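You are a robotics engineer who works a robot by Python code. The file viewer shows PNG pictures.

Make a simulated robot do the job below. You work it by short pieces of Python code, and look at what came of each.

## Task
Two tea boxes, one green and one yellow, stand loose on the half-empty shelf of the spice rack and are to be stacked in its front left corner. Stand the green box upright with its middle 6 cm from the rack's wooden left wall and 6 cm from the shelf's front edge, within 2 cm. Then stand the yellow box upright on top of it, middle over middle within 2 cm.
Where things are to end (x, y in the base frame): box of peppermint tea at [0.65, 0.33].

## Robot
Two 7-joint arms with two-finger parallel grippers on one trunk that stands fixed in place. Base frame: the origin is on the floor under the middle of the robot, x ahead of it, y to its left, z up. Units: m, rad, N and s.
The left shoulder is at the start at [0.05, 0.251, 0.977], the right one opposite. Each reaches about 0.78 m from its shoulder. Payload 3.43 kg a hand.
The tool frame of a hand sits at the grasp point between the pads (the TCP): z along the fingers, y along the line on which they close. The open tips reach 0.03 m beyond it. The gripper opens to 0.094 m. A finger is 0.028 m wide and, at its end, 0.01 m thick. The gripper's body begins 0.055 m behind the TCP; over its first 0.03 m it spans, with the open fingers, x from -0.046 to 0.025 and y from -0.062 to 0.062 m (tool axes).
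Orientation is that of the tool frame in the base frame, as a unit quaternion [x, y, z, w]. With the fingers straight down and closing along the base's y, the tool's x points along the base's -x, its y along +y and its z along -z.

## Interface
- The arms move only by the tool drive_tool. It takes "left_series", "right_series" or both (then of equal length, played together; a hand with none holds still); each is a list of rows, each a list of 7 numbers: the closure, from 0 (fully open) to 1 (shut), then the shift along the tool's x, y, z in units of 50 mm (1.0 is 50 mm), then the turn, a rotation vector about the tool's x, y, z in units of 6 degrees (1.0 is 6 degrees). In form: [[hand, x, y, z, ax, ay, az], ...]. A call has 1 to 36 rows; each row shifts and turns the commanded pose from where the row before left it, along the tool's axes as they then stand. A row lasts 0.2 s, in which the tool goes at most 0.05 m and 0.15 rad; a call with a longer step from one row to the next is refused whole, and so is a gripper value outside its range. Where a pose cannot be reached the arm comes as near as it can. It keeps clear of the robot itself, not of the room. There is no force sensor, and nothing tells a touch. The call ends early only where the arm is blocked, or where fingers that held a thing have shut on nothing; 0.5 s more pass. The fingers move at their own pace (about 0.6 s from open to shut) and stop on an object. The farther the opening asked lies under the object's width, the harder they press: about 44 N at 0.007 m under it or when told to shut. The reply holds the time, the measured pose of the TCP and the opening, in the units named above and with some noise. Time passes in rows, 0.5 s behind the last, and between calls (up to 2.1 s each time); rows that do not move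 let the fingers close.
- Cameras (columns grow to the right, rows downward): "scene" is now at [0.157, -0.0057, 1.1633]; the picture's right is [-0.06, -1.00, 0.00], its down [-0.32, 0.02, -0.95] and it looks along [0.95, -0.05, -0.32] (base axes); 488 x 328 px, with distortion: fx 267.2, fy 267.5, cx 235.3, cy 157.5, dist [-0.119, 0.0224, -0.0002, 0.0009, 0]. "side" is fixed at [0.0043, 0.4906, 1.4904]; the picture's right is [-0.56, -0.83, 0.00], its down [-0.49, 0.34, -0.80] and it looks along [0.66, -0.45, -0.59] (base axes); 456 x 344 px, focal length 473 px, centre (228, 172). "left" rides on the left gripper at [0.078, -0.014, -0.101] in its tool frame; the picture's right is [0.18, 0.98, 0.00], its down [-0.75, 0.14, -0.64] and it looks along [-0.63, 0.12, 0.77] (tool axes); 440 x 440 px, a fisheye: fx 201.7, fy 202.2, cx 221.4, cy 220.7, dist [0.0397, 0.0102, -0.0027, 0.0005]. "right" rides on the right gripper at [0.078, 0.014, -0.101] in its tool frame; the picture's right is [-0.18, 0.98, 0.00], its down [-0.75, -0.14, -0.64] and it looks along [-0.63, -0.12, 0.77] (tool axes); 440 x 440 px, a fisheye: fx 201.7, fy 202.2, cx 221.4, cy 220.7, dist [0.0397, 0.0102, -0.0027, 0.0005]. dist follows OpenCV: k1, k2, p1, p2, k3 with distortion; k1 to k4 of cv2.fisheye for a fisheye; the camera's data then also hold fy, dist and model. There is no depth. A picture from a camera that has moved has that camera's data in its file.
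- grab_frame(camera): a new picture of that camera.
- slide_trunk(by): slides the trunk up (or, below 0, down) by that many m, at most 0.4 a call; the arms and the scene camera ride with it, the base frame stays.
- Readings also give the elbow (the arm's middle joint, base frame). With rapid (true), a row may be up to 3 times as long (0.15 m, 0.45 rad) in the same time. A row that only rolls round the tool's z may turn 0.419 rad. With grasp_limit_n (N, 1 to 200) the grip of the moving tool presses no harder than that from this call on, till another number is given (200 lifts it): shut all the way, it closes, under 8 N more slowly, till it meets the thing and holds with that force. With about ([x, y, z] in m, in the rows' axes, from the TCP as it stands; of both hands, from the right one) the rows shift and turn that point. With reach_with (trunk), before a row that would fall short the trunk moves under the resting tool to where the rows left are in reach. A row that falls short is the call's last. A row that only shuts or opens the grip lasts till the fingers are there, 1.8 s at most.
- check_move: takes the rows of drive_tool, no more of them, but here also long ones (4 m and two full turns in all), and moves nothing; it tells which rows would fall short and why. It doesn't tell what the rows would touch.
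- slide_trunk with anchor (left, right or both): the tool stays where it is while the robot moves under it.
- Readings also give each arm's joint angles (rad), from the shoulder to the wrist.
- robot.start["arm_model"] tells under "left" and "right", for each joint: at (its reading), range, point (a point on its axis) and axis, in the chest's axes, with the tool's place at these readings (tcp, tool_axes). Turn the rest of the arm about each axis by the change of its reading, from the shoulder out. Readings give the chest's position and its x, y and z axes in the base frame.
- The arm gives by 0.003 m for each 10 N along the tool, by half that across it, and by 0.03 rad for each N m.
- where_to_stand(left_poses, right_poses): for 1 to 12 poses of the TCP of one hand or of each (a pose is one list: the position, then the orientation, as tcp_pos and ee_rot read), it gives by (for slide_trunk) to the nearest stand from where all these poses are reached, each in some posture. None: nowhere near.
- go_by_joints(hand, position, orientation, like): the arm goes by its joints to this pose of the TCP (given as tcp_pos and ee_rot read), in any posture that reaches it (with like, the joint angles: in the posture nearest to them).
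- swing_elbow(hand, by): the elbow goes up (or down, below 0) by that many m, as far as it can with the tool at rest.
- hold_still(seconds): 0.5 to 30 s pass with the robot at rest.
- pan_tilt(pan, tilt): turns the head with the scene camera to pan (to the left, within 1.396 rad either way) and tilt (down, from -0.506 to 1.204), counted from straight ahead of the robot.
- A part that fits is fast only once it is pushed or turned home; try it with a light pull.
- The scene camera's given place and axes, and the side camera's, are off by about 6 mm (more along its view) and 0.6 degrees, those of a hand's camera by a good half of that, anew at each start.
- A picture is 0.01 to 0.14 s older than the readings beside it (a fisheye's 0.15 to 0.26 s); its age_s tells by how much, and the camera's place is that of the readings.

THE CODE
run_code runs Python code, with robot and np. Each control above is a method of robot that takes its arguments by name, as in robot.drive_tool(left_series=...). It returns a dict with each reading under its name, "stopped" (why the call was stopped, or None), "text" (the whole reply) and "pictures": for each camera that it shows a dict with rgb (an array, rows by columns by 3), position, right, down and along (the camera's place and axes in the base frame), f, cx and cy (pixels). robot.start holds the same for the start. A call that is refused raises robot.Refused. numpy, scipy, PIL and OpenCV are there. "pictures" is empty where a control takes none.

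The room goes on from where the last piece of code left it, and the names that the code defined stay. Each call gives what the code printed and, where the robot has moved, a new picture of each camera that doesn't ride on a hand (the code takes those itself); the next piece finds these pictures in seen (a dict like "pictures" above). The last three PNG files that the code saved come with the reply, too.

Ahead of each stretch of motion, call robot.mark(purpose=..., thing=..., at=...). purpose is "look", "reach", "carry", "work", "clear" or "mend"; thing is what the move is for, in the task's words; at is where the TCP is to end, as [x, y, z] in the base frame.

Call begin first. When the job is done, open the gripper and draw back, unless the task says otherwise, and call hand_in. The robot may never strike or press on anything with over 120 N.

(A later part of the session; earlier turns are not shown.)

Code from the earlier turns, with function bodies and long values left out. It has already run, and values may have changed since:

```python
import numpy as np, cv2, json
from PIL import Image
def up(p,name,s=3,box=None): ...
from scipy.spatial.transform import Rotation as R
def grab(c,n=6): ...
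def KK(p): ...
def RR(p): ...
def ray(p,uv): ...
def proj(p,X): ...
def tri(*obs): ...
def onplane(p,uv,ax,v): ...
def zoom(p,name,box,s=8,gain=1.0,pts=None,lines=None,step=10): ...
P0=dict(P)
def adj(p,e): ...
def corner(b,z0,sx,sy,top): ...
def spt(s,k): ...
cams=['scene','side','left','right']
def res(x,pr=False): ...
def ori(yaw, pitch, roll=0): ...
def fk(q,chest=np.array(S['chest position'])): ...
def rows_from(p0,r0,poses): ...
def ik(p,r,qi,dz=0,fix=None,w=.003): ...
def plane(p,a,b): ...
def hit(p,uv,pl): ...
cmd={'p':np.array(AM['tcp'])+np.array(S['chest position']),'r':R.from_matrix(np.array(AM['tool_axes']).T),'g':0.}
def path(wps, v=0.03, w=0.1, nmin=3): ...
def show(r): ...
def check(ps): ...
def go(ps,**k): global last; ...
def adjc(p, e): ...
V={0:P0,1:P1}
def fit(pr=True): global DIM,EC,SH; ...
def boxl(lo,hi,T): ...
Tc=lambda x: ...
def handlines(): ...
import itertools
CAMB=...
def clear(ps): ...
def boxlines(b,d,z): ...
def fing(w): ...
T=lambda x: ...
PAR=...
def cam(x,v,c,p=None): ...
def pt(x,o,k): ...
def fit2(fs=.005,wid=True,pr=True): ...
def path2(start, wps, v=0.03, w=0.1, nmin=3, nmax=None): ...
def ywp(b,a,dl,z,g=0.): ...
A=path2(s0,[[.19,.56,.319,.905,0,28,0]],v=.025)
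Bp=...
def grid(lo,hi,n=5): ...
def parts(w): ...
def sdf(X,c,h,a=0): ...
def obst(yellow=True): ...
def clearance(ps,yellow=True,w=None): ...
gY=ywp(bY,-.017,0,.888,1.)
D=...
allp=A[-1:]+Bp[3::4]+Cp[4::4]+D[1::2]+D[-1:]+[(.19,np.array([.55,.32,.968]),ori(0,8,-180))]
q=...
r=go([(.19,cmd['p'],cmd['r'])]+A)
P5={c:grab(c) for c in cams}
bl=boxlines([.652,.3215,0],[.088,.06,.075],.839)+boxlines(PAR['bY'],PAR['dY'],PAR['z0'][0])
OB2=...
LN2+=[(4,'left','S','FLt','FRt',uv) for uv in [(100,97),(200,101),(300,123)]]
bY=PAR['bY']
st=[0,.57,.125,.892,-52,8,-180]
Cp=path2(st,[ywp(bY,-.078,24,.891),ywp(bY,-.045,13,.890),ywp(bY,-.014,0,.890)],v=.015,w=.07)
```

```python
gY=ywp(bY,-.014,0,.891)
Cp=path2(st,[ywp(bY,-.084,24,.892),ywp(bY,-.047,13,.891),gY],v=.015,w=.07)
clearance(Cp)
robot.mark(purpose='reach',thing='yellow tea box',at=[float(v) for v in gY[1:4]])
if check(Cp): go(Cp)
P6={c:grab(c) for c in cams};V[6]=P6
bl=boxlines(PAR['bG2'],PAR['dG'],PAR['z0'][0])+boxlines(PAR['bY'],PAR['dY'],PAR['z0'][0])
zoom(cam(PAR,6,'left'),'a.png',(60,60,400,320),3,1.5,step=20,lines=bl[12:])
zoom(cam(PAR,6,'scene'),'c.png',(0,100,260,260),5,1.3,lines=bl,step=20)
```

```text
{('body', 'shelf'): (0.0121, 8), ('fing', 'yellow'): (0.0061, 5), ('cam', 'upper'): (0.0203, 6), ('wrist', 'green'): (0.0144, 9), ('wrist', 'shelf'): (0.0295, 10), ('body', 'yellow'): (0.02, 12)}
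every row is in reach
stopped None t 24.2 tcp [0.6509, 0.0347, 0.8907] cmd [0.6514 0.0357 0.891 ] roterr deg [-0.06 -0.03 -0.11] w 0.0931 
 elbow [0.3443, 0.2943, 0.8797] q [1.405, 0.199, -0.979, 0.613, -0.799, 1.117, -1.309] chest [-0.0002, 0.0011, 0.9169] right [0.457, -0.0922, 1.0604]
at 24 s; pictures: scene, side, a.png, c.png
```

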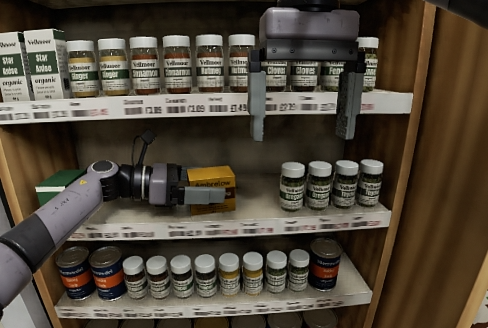

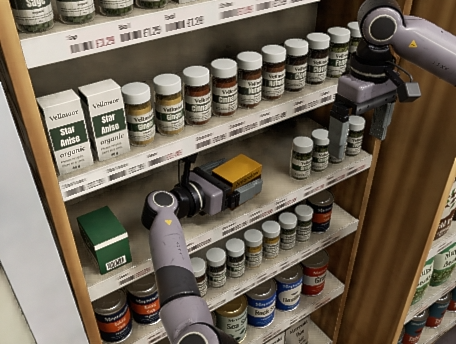

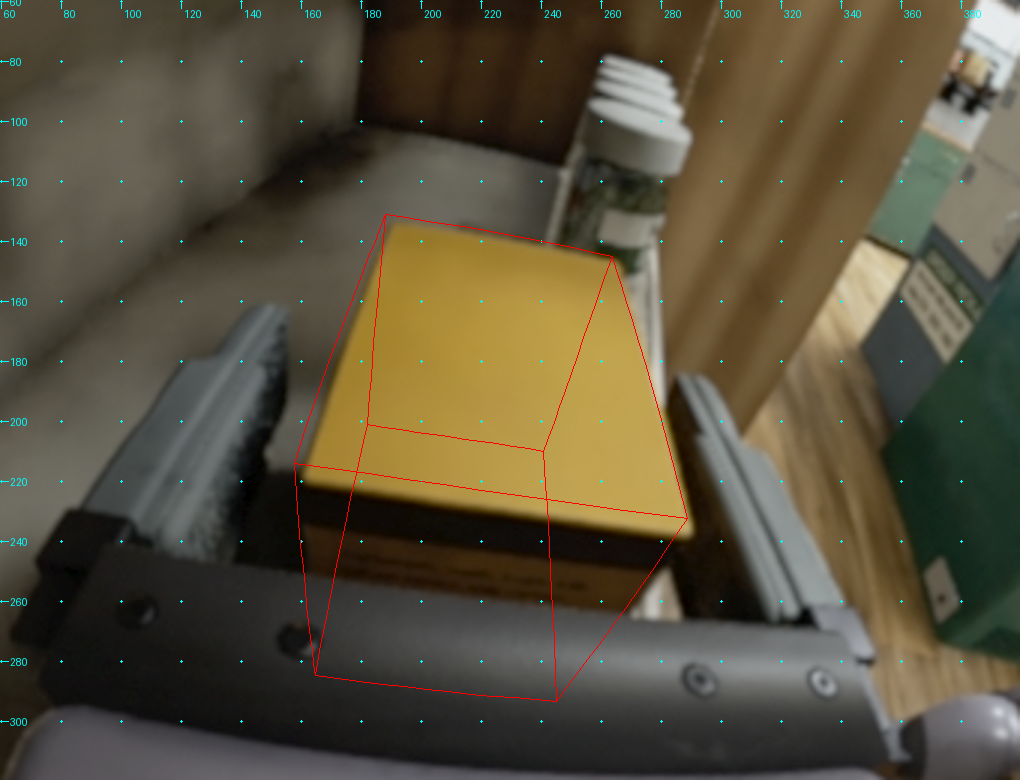

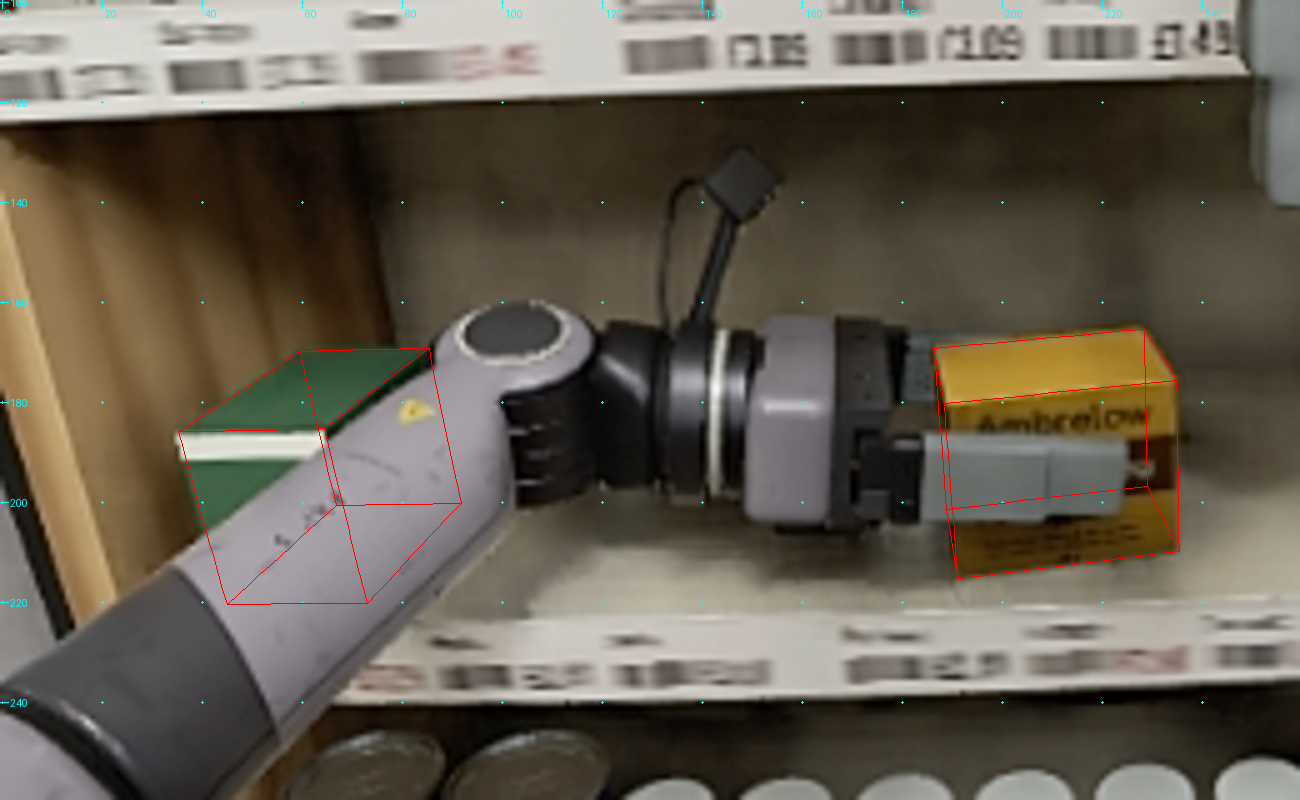

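```python
r=go([(1.,cmd['p'],cmd['r'])],grasp_limit_n=14)
P7={c:grab(c,3) for c in ['left']}
g1=[1.]+gY[1:]
pY=np.array([.636,.3215,.891+.075])
D=path2(g1,[[1,gY[1]-.004,gY[2]+.002,.898,gY[4]+3,8,-180],[1,.615,.07,.901,-50,8,-180],[1,.605,.14,.957,-24,8,-180],[1,.615,.22,.981,-6,8,-180],[1,pY[0],pY[1],.977,0,8,-180]],v=.02,w=.085)
clearance(D,False,.063)
if .055<r['left_width']<.068 and check(D):
    robot.mark(purpose='carry',thing='yellow tea box',at=list(pY))
    go(D)
P8={c:grab(c) for c in cams};V[8]=P8
bl=boxlines(PAR['bG2'],PAR['dG'],PAR['z0'][0])+boxlines(PAR['bG2'],[.089,.06,.0745],PAR['z0'][0]+.086)
Image.fromarray(np.hstack([P7['left']['rgb'],P8['left']['rgb']])).resize((1540,770),Image.BICUBIC).save('a.png')
zoom(cam(PAR,8,'right'),'b.png',(340,160,440,290),8,1.3,lines=bl)
zoom(cam(PAR,8,'scene'),'c.png',(0,100,130,245),7,1.3,lines=bl)
```

```text
stopped None t 26.8 tcp [0.6507, 0.0352, 0.8903] cmd [0.6514 0.0357 0.891 ] roterr deg [-0.05 -0.05  0.11] w 0.063 
 elbow [0.3415, 0.2961, 0.8772] q [1.4, 0.208, -0.979, 0.632, -0.801, 1.105, -1.304] chest [-0.0002, 0.0011, 0.9169] right [0.457, -0.0922, 1.0604]
{('body', 'shelf'): (0.0168, 0), ('cam', 'upper'): (0.0122, 3), ('wrist', 'green'): (0.0234, 0), ('body', 'upper'): (0.0213, 20), ('fing', 'wall'): (0.014, 22), ('body', 'wall'): (0.0101, 22)}
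every row is in reach
stopped None t 32.0 tcp [0.6357, 0.3225, 0.9765] cmd [0.636  0.3215 0.977 ] roterr deg [-0.09  0.03 -0.08] w 0.063 
 elbow [0.2355, 0.4864, 0.8973] q [1.395, 0.962, -1.058, 1.719, -2.637, 0.878, 0.925] chest [0.0001, -0.0009, 0.9195] right [0.4571, -0.0922, 1.0603]
at 32 s; pictures: scene, side, a.png, b.png, c.png
```

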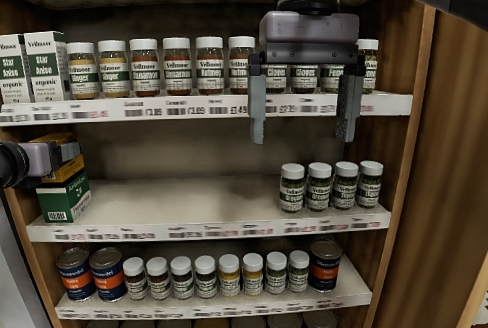

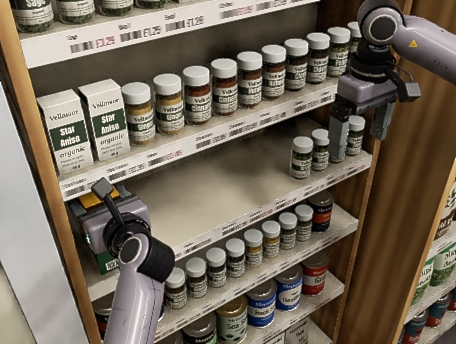

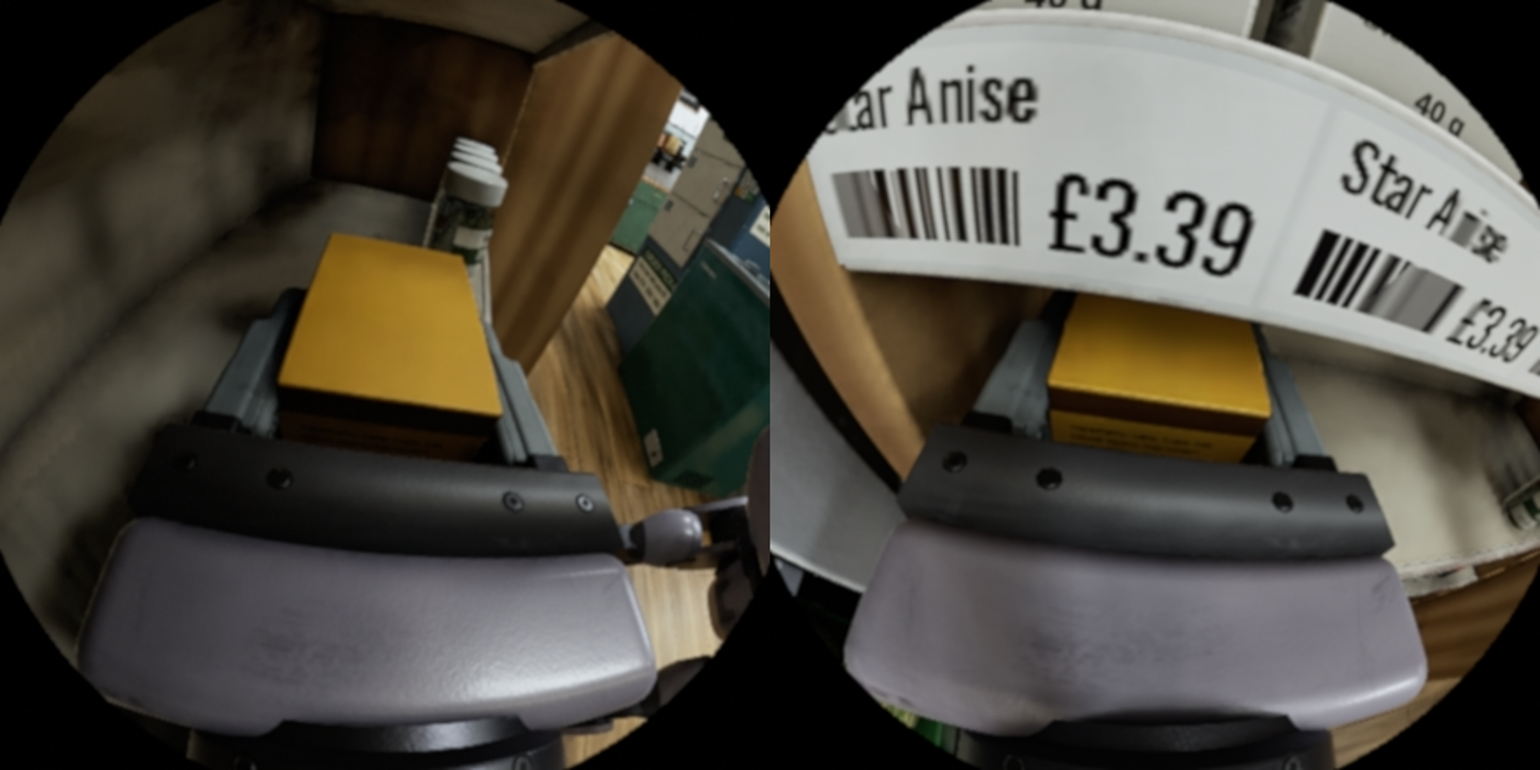

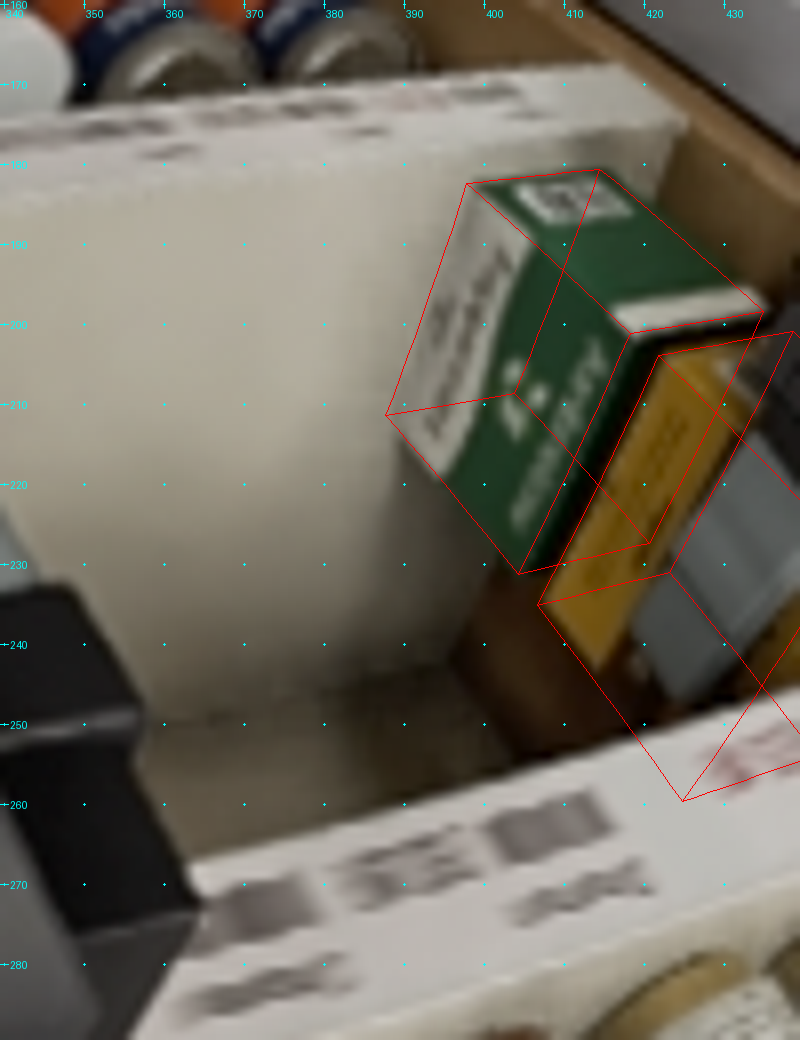

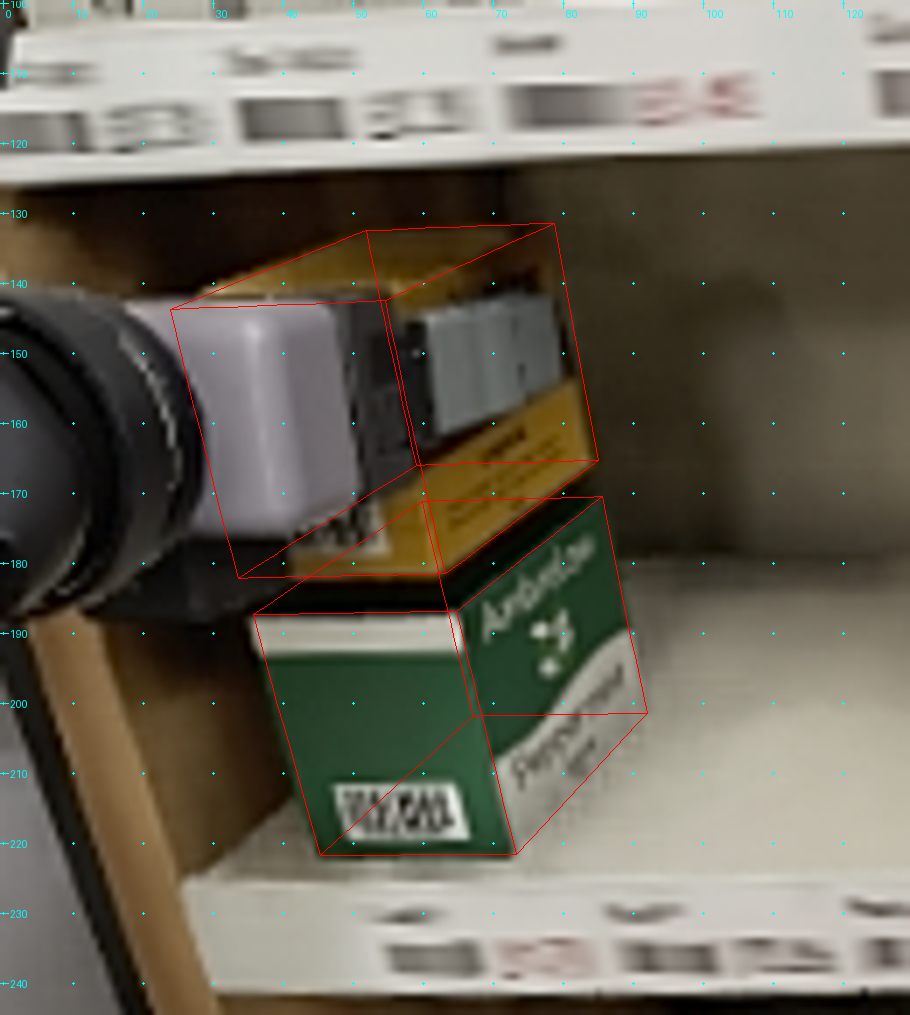

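```python
pY=np.array([.636,.3215,.9655]);oY=ori(0,8,-180)
robot.mark(purpose='carry',thing='yellow tea box',at=list(pY))
go([(1,pY+[0,0,dz],oY) for dz in (.007,.0025,0)])
P9={c:grab(c) for c in cams};V[9]=P9
zoom(P9['right'],'b.png',(340,160,440,290),6,1.3)
zoom(P9['scene'],'c.png',(0,100,130,245),7,1.3)
```

```text
stopped None t 32.8 tcp [0.636, 0.3222, 0.9659] cmd [0.636  0.3215 0.9655] roterr deg [-0.08 -0.13  0.09] w 0.063 
 elbow [0.2305, 0.4867, 0.8895] q [1.367, 0.965, -1.056, 1.728, -2.669, 0.866, 0.948] chest [0.0001, -0.0009, 0.9195] right [0.4569, -0.0922, 1.0605]
at 33 s; pictures: scene, side, b.png, c.png
```

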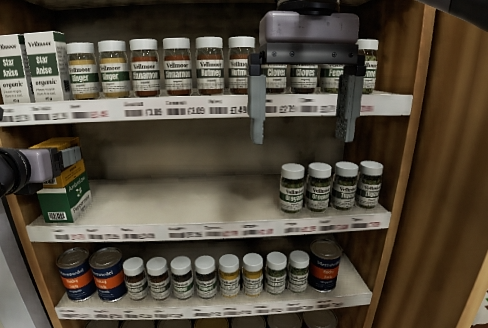

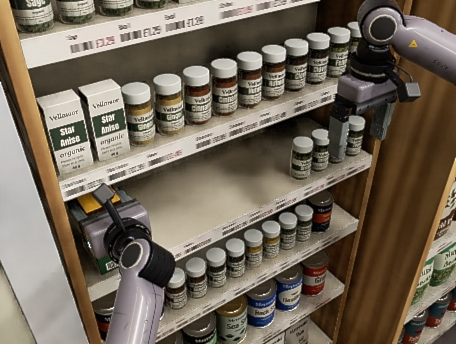

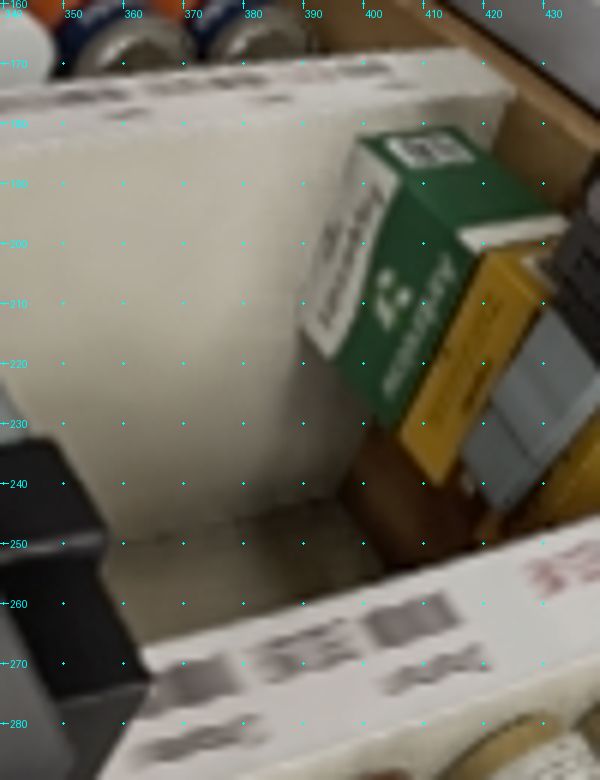

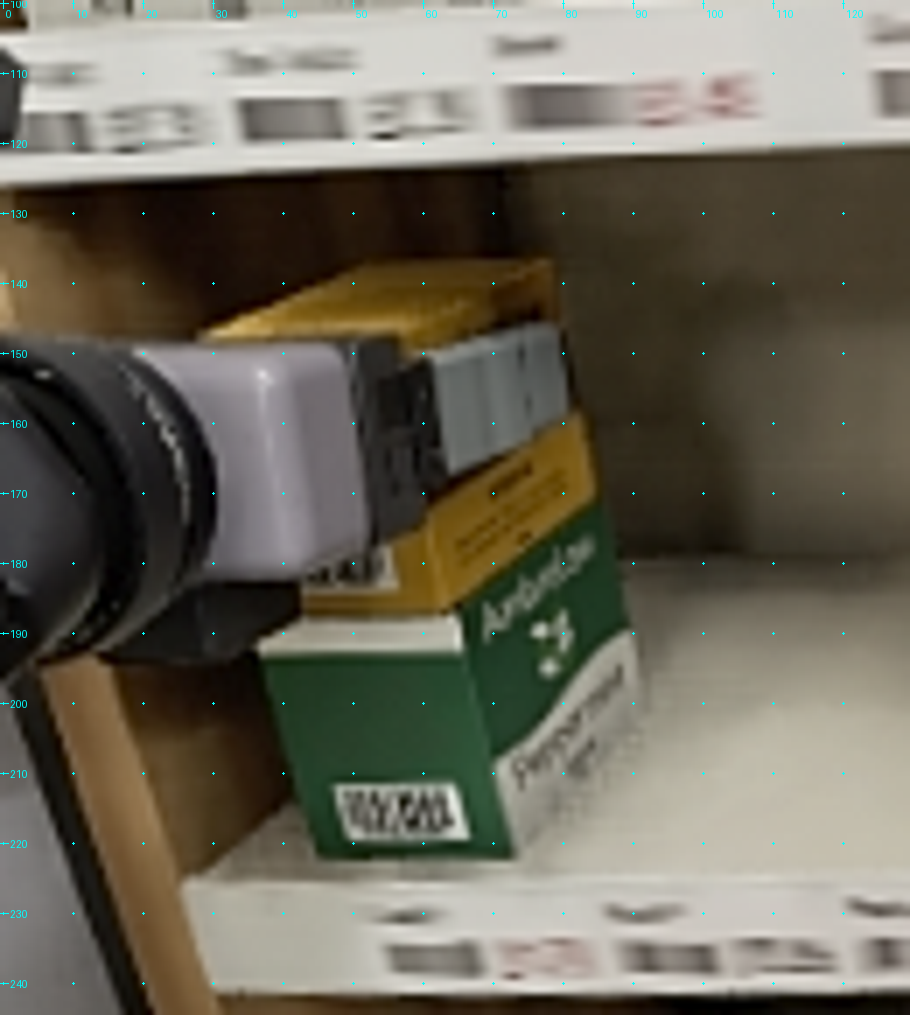

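```python
E=path2([.19,*pY,0,8,-180],[[.19,.60,.3215,.968,0,12,-180],[.19,.563,.318,.974,1,18,-180],[0,.52,.235,.98,3,20,-180]],v=.022)
clearance(E)
q=np.array(last['left_joint angles']);ys=[]
for g,p,r in E:
    q,er,pts=ik(p,r,q,-.06);ys.append(pts[3][1]);print(p.round(3),round(er,4),'elbow',pts[3].round(3))
if max(ys)<.52 and check(E):
    robot.mark(purpose='clear',thing='yellow tea box',at=[.52,.235,.98])
    go([(.19,cmd['p'],cmd['r'])]+E)
    P10={c:grab(c) for c in cams};V[10]=P10
    bl=boxlines(PAR['bG2'],PAR['dG'],PAR['z0'][0])+boxlines(PAR['bG2'],[.089,.06,.0745],PAR['z0'][0]+.0748)
    zoom(cam(PAR,10,'side'),'a.png',(40,160,170,310),6,1.3,lines=bl)
    zoom(cam(PAR,10,'left'),'b.png',(0,60,300,320),4,1.3,lines=bl,step=20)
    zoom(cam(PAR,10,'scene'),'c.png',(0,100,130,245),7,1.3,lines=bl)
```

```text
{('fing', 'wall'): (0.0066, 0), ('body', 'wall'): (0.0139, 0)}
[0.629 0.322 0.966] 0.0 elbow [0.229 0.488 0.892]
[0.615 0.322 0.967] 0.0 elbow [0.221 0.494 0.895]
[0.594 0.321 0.969] 0.0 elbow [0.212 0.501 0.901]
[0.572 0.32  0.972] 0.0 elbow [0.206 0.505 0.908]
[0.556 0.316 0.975] 0.0 elbow [0.203 0.507 0.912]
[0.543 0.305 0.977] 0.0 elbow [0.205 0.506 0.914]
[0.532 0.287 0.978] 0.0 elbow [0.214 0.5   0.917]
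[0.524 0.263 0.98 ] 0.0 elbow [0.23  0.489 0.92 ]
[0.521 0.245 0.98 ] 0.0 elbow [0.243 0.478 0.922]
[0.52  0.235 0.98 ] 0.0 elbow [0.251 0.471 0.923]
every row is in reach
stopped None t 35.9 tcp [0.522, 0.2358, 0.9792] cmd [0.52  0.235 0.98 ] roterr deg [ 0.03 -0.11 -0.04] w 0.0922 
 elbow [0.2498, 0.4704, 0.9228] q [1.555, 0.89, -1.075, 2.121, -2.471, 1.506, 1.101] chest [0.0004, -0.0002, 0.9173] right [0.457, -0.0922, 1.0603]
at 36 s; pictures: scene, side, a.png, b.png, c.png
```

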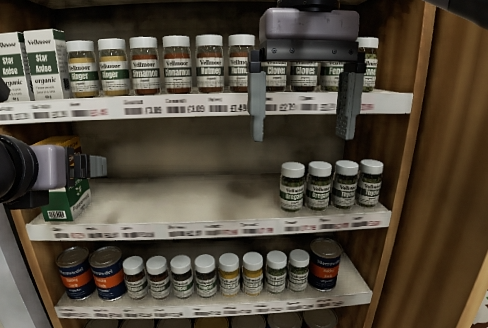

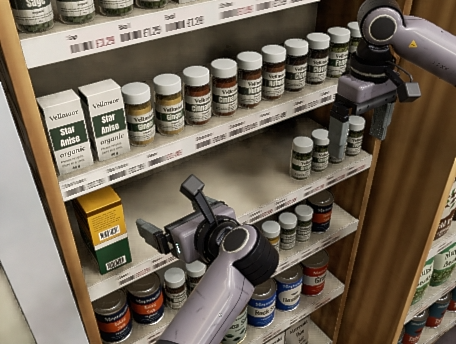

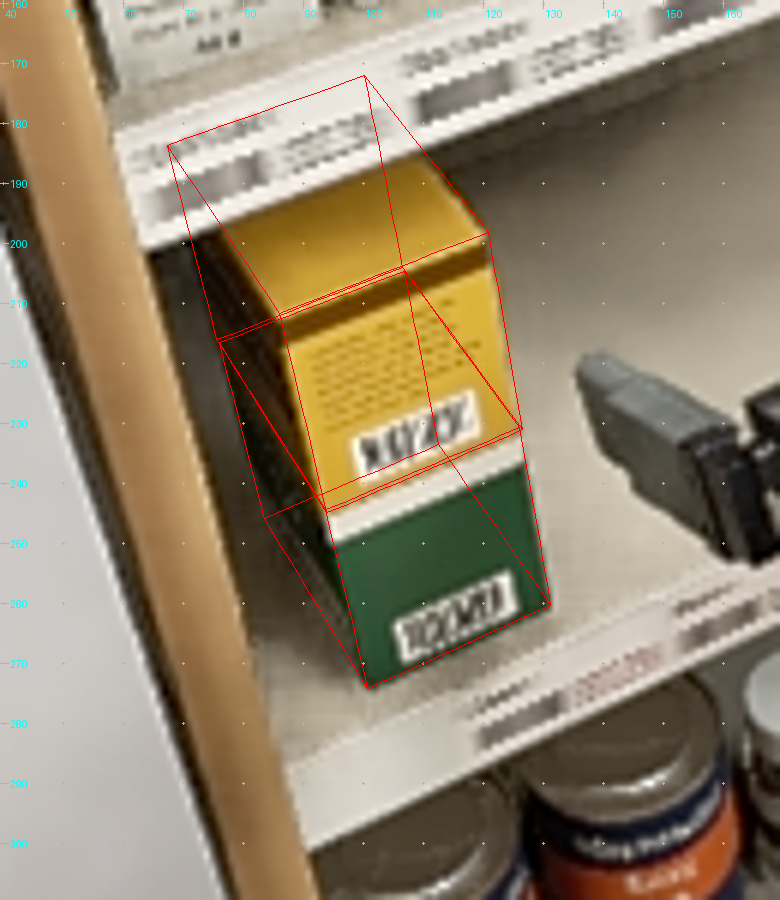

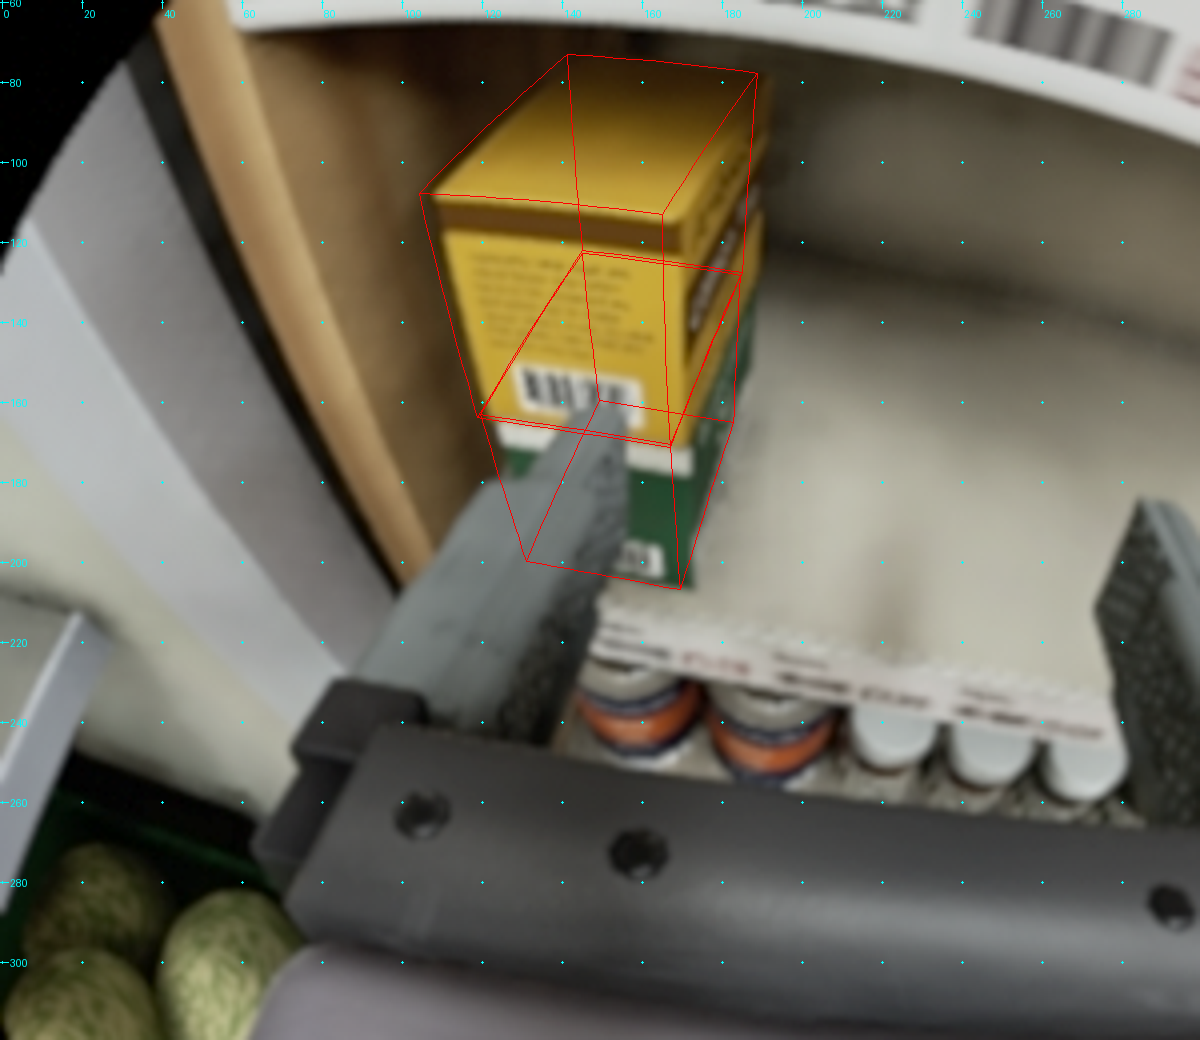

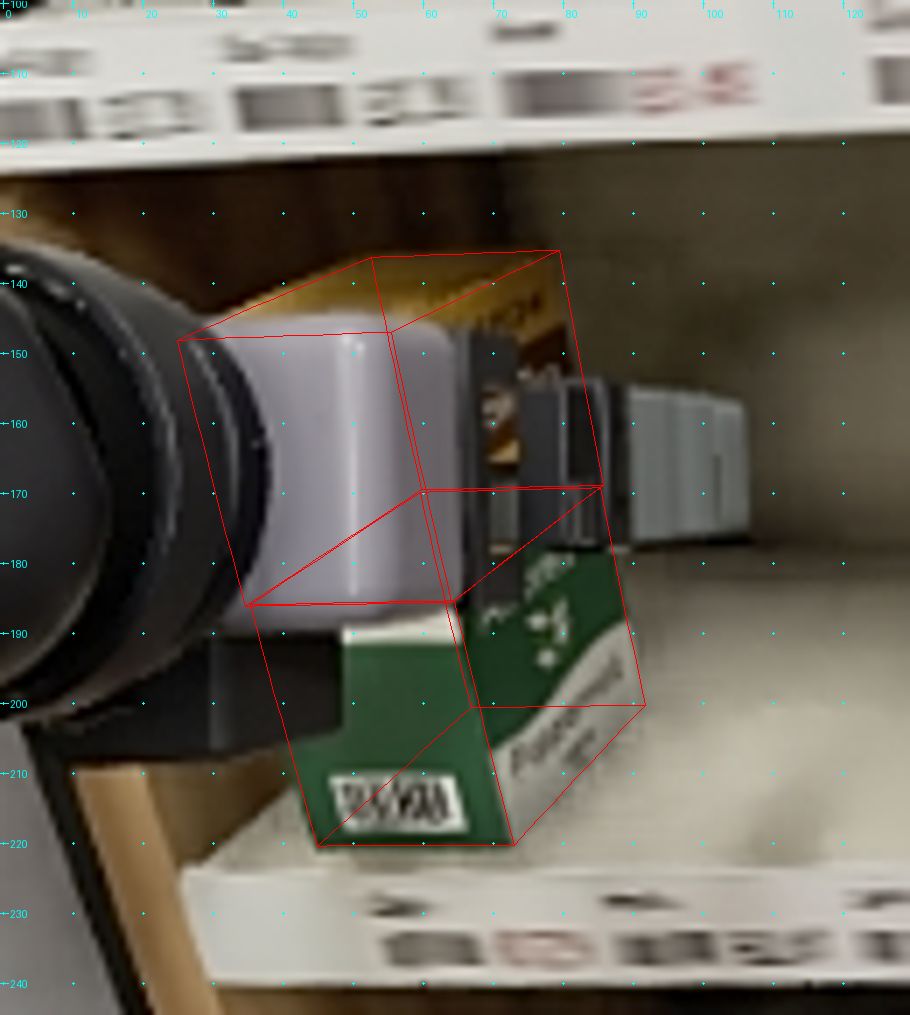

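```python
a,b=P0['side']['rgb'],P10['side']['rgb']
d=np.clip(np.abs(a.astype(int)-b)*3,0,255).astype(np.uint8)
Image.fromarray(np.hstack([a,b,d])).save('a.png')
g=PAR['bG2'];s=PAR['S'];print('green',g[:2],'from wall',s[1]-g[1],'from front',g[0]-s[0])
```

```text
green [0.6484 0.3228] from wall 0.061351002106096286 from front 0.0617763297124011
at 36 s; pictures: a.png
```

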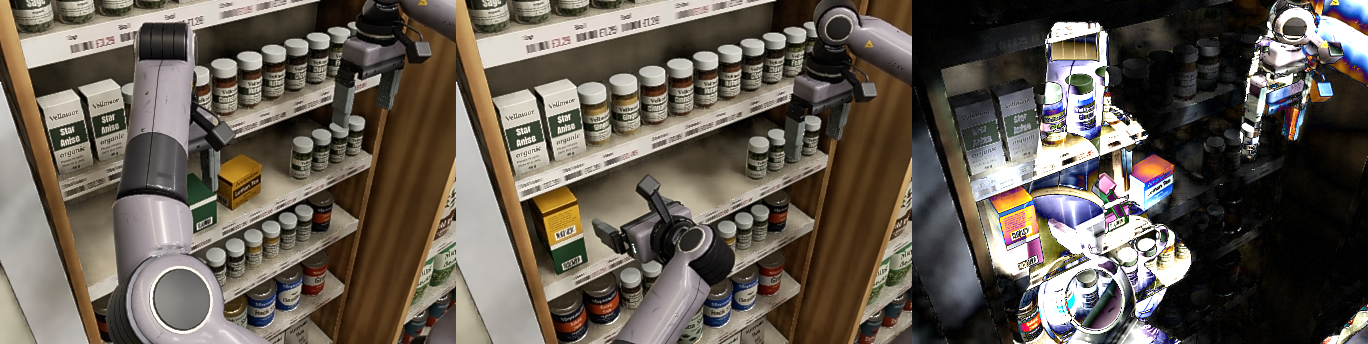

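Request:
hand_in()

```text
Handed in.
```

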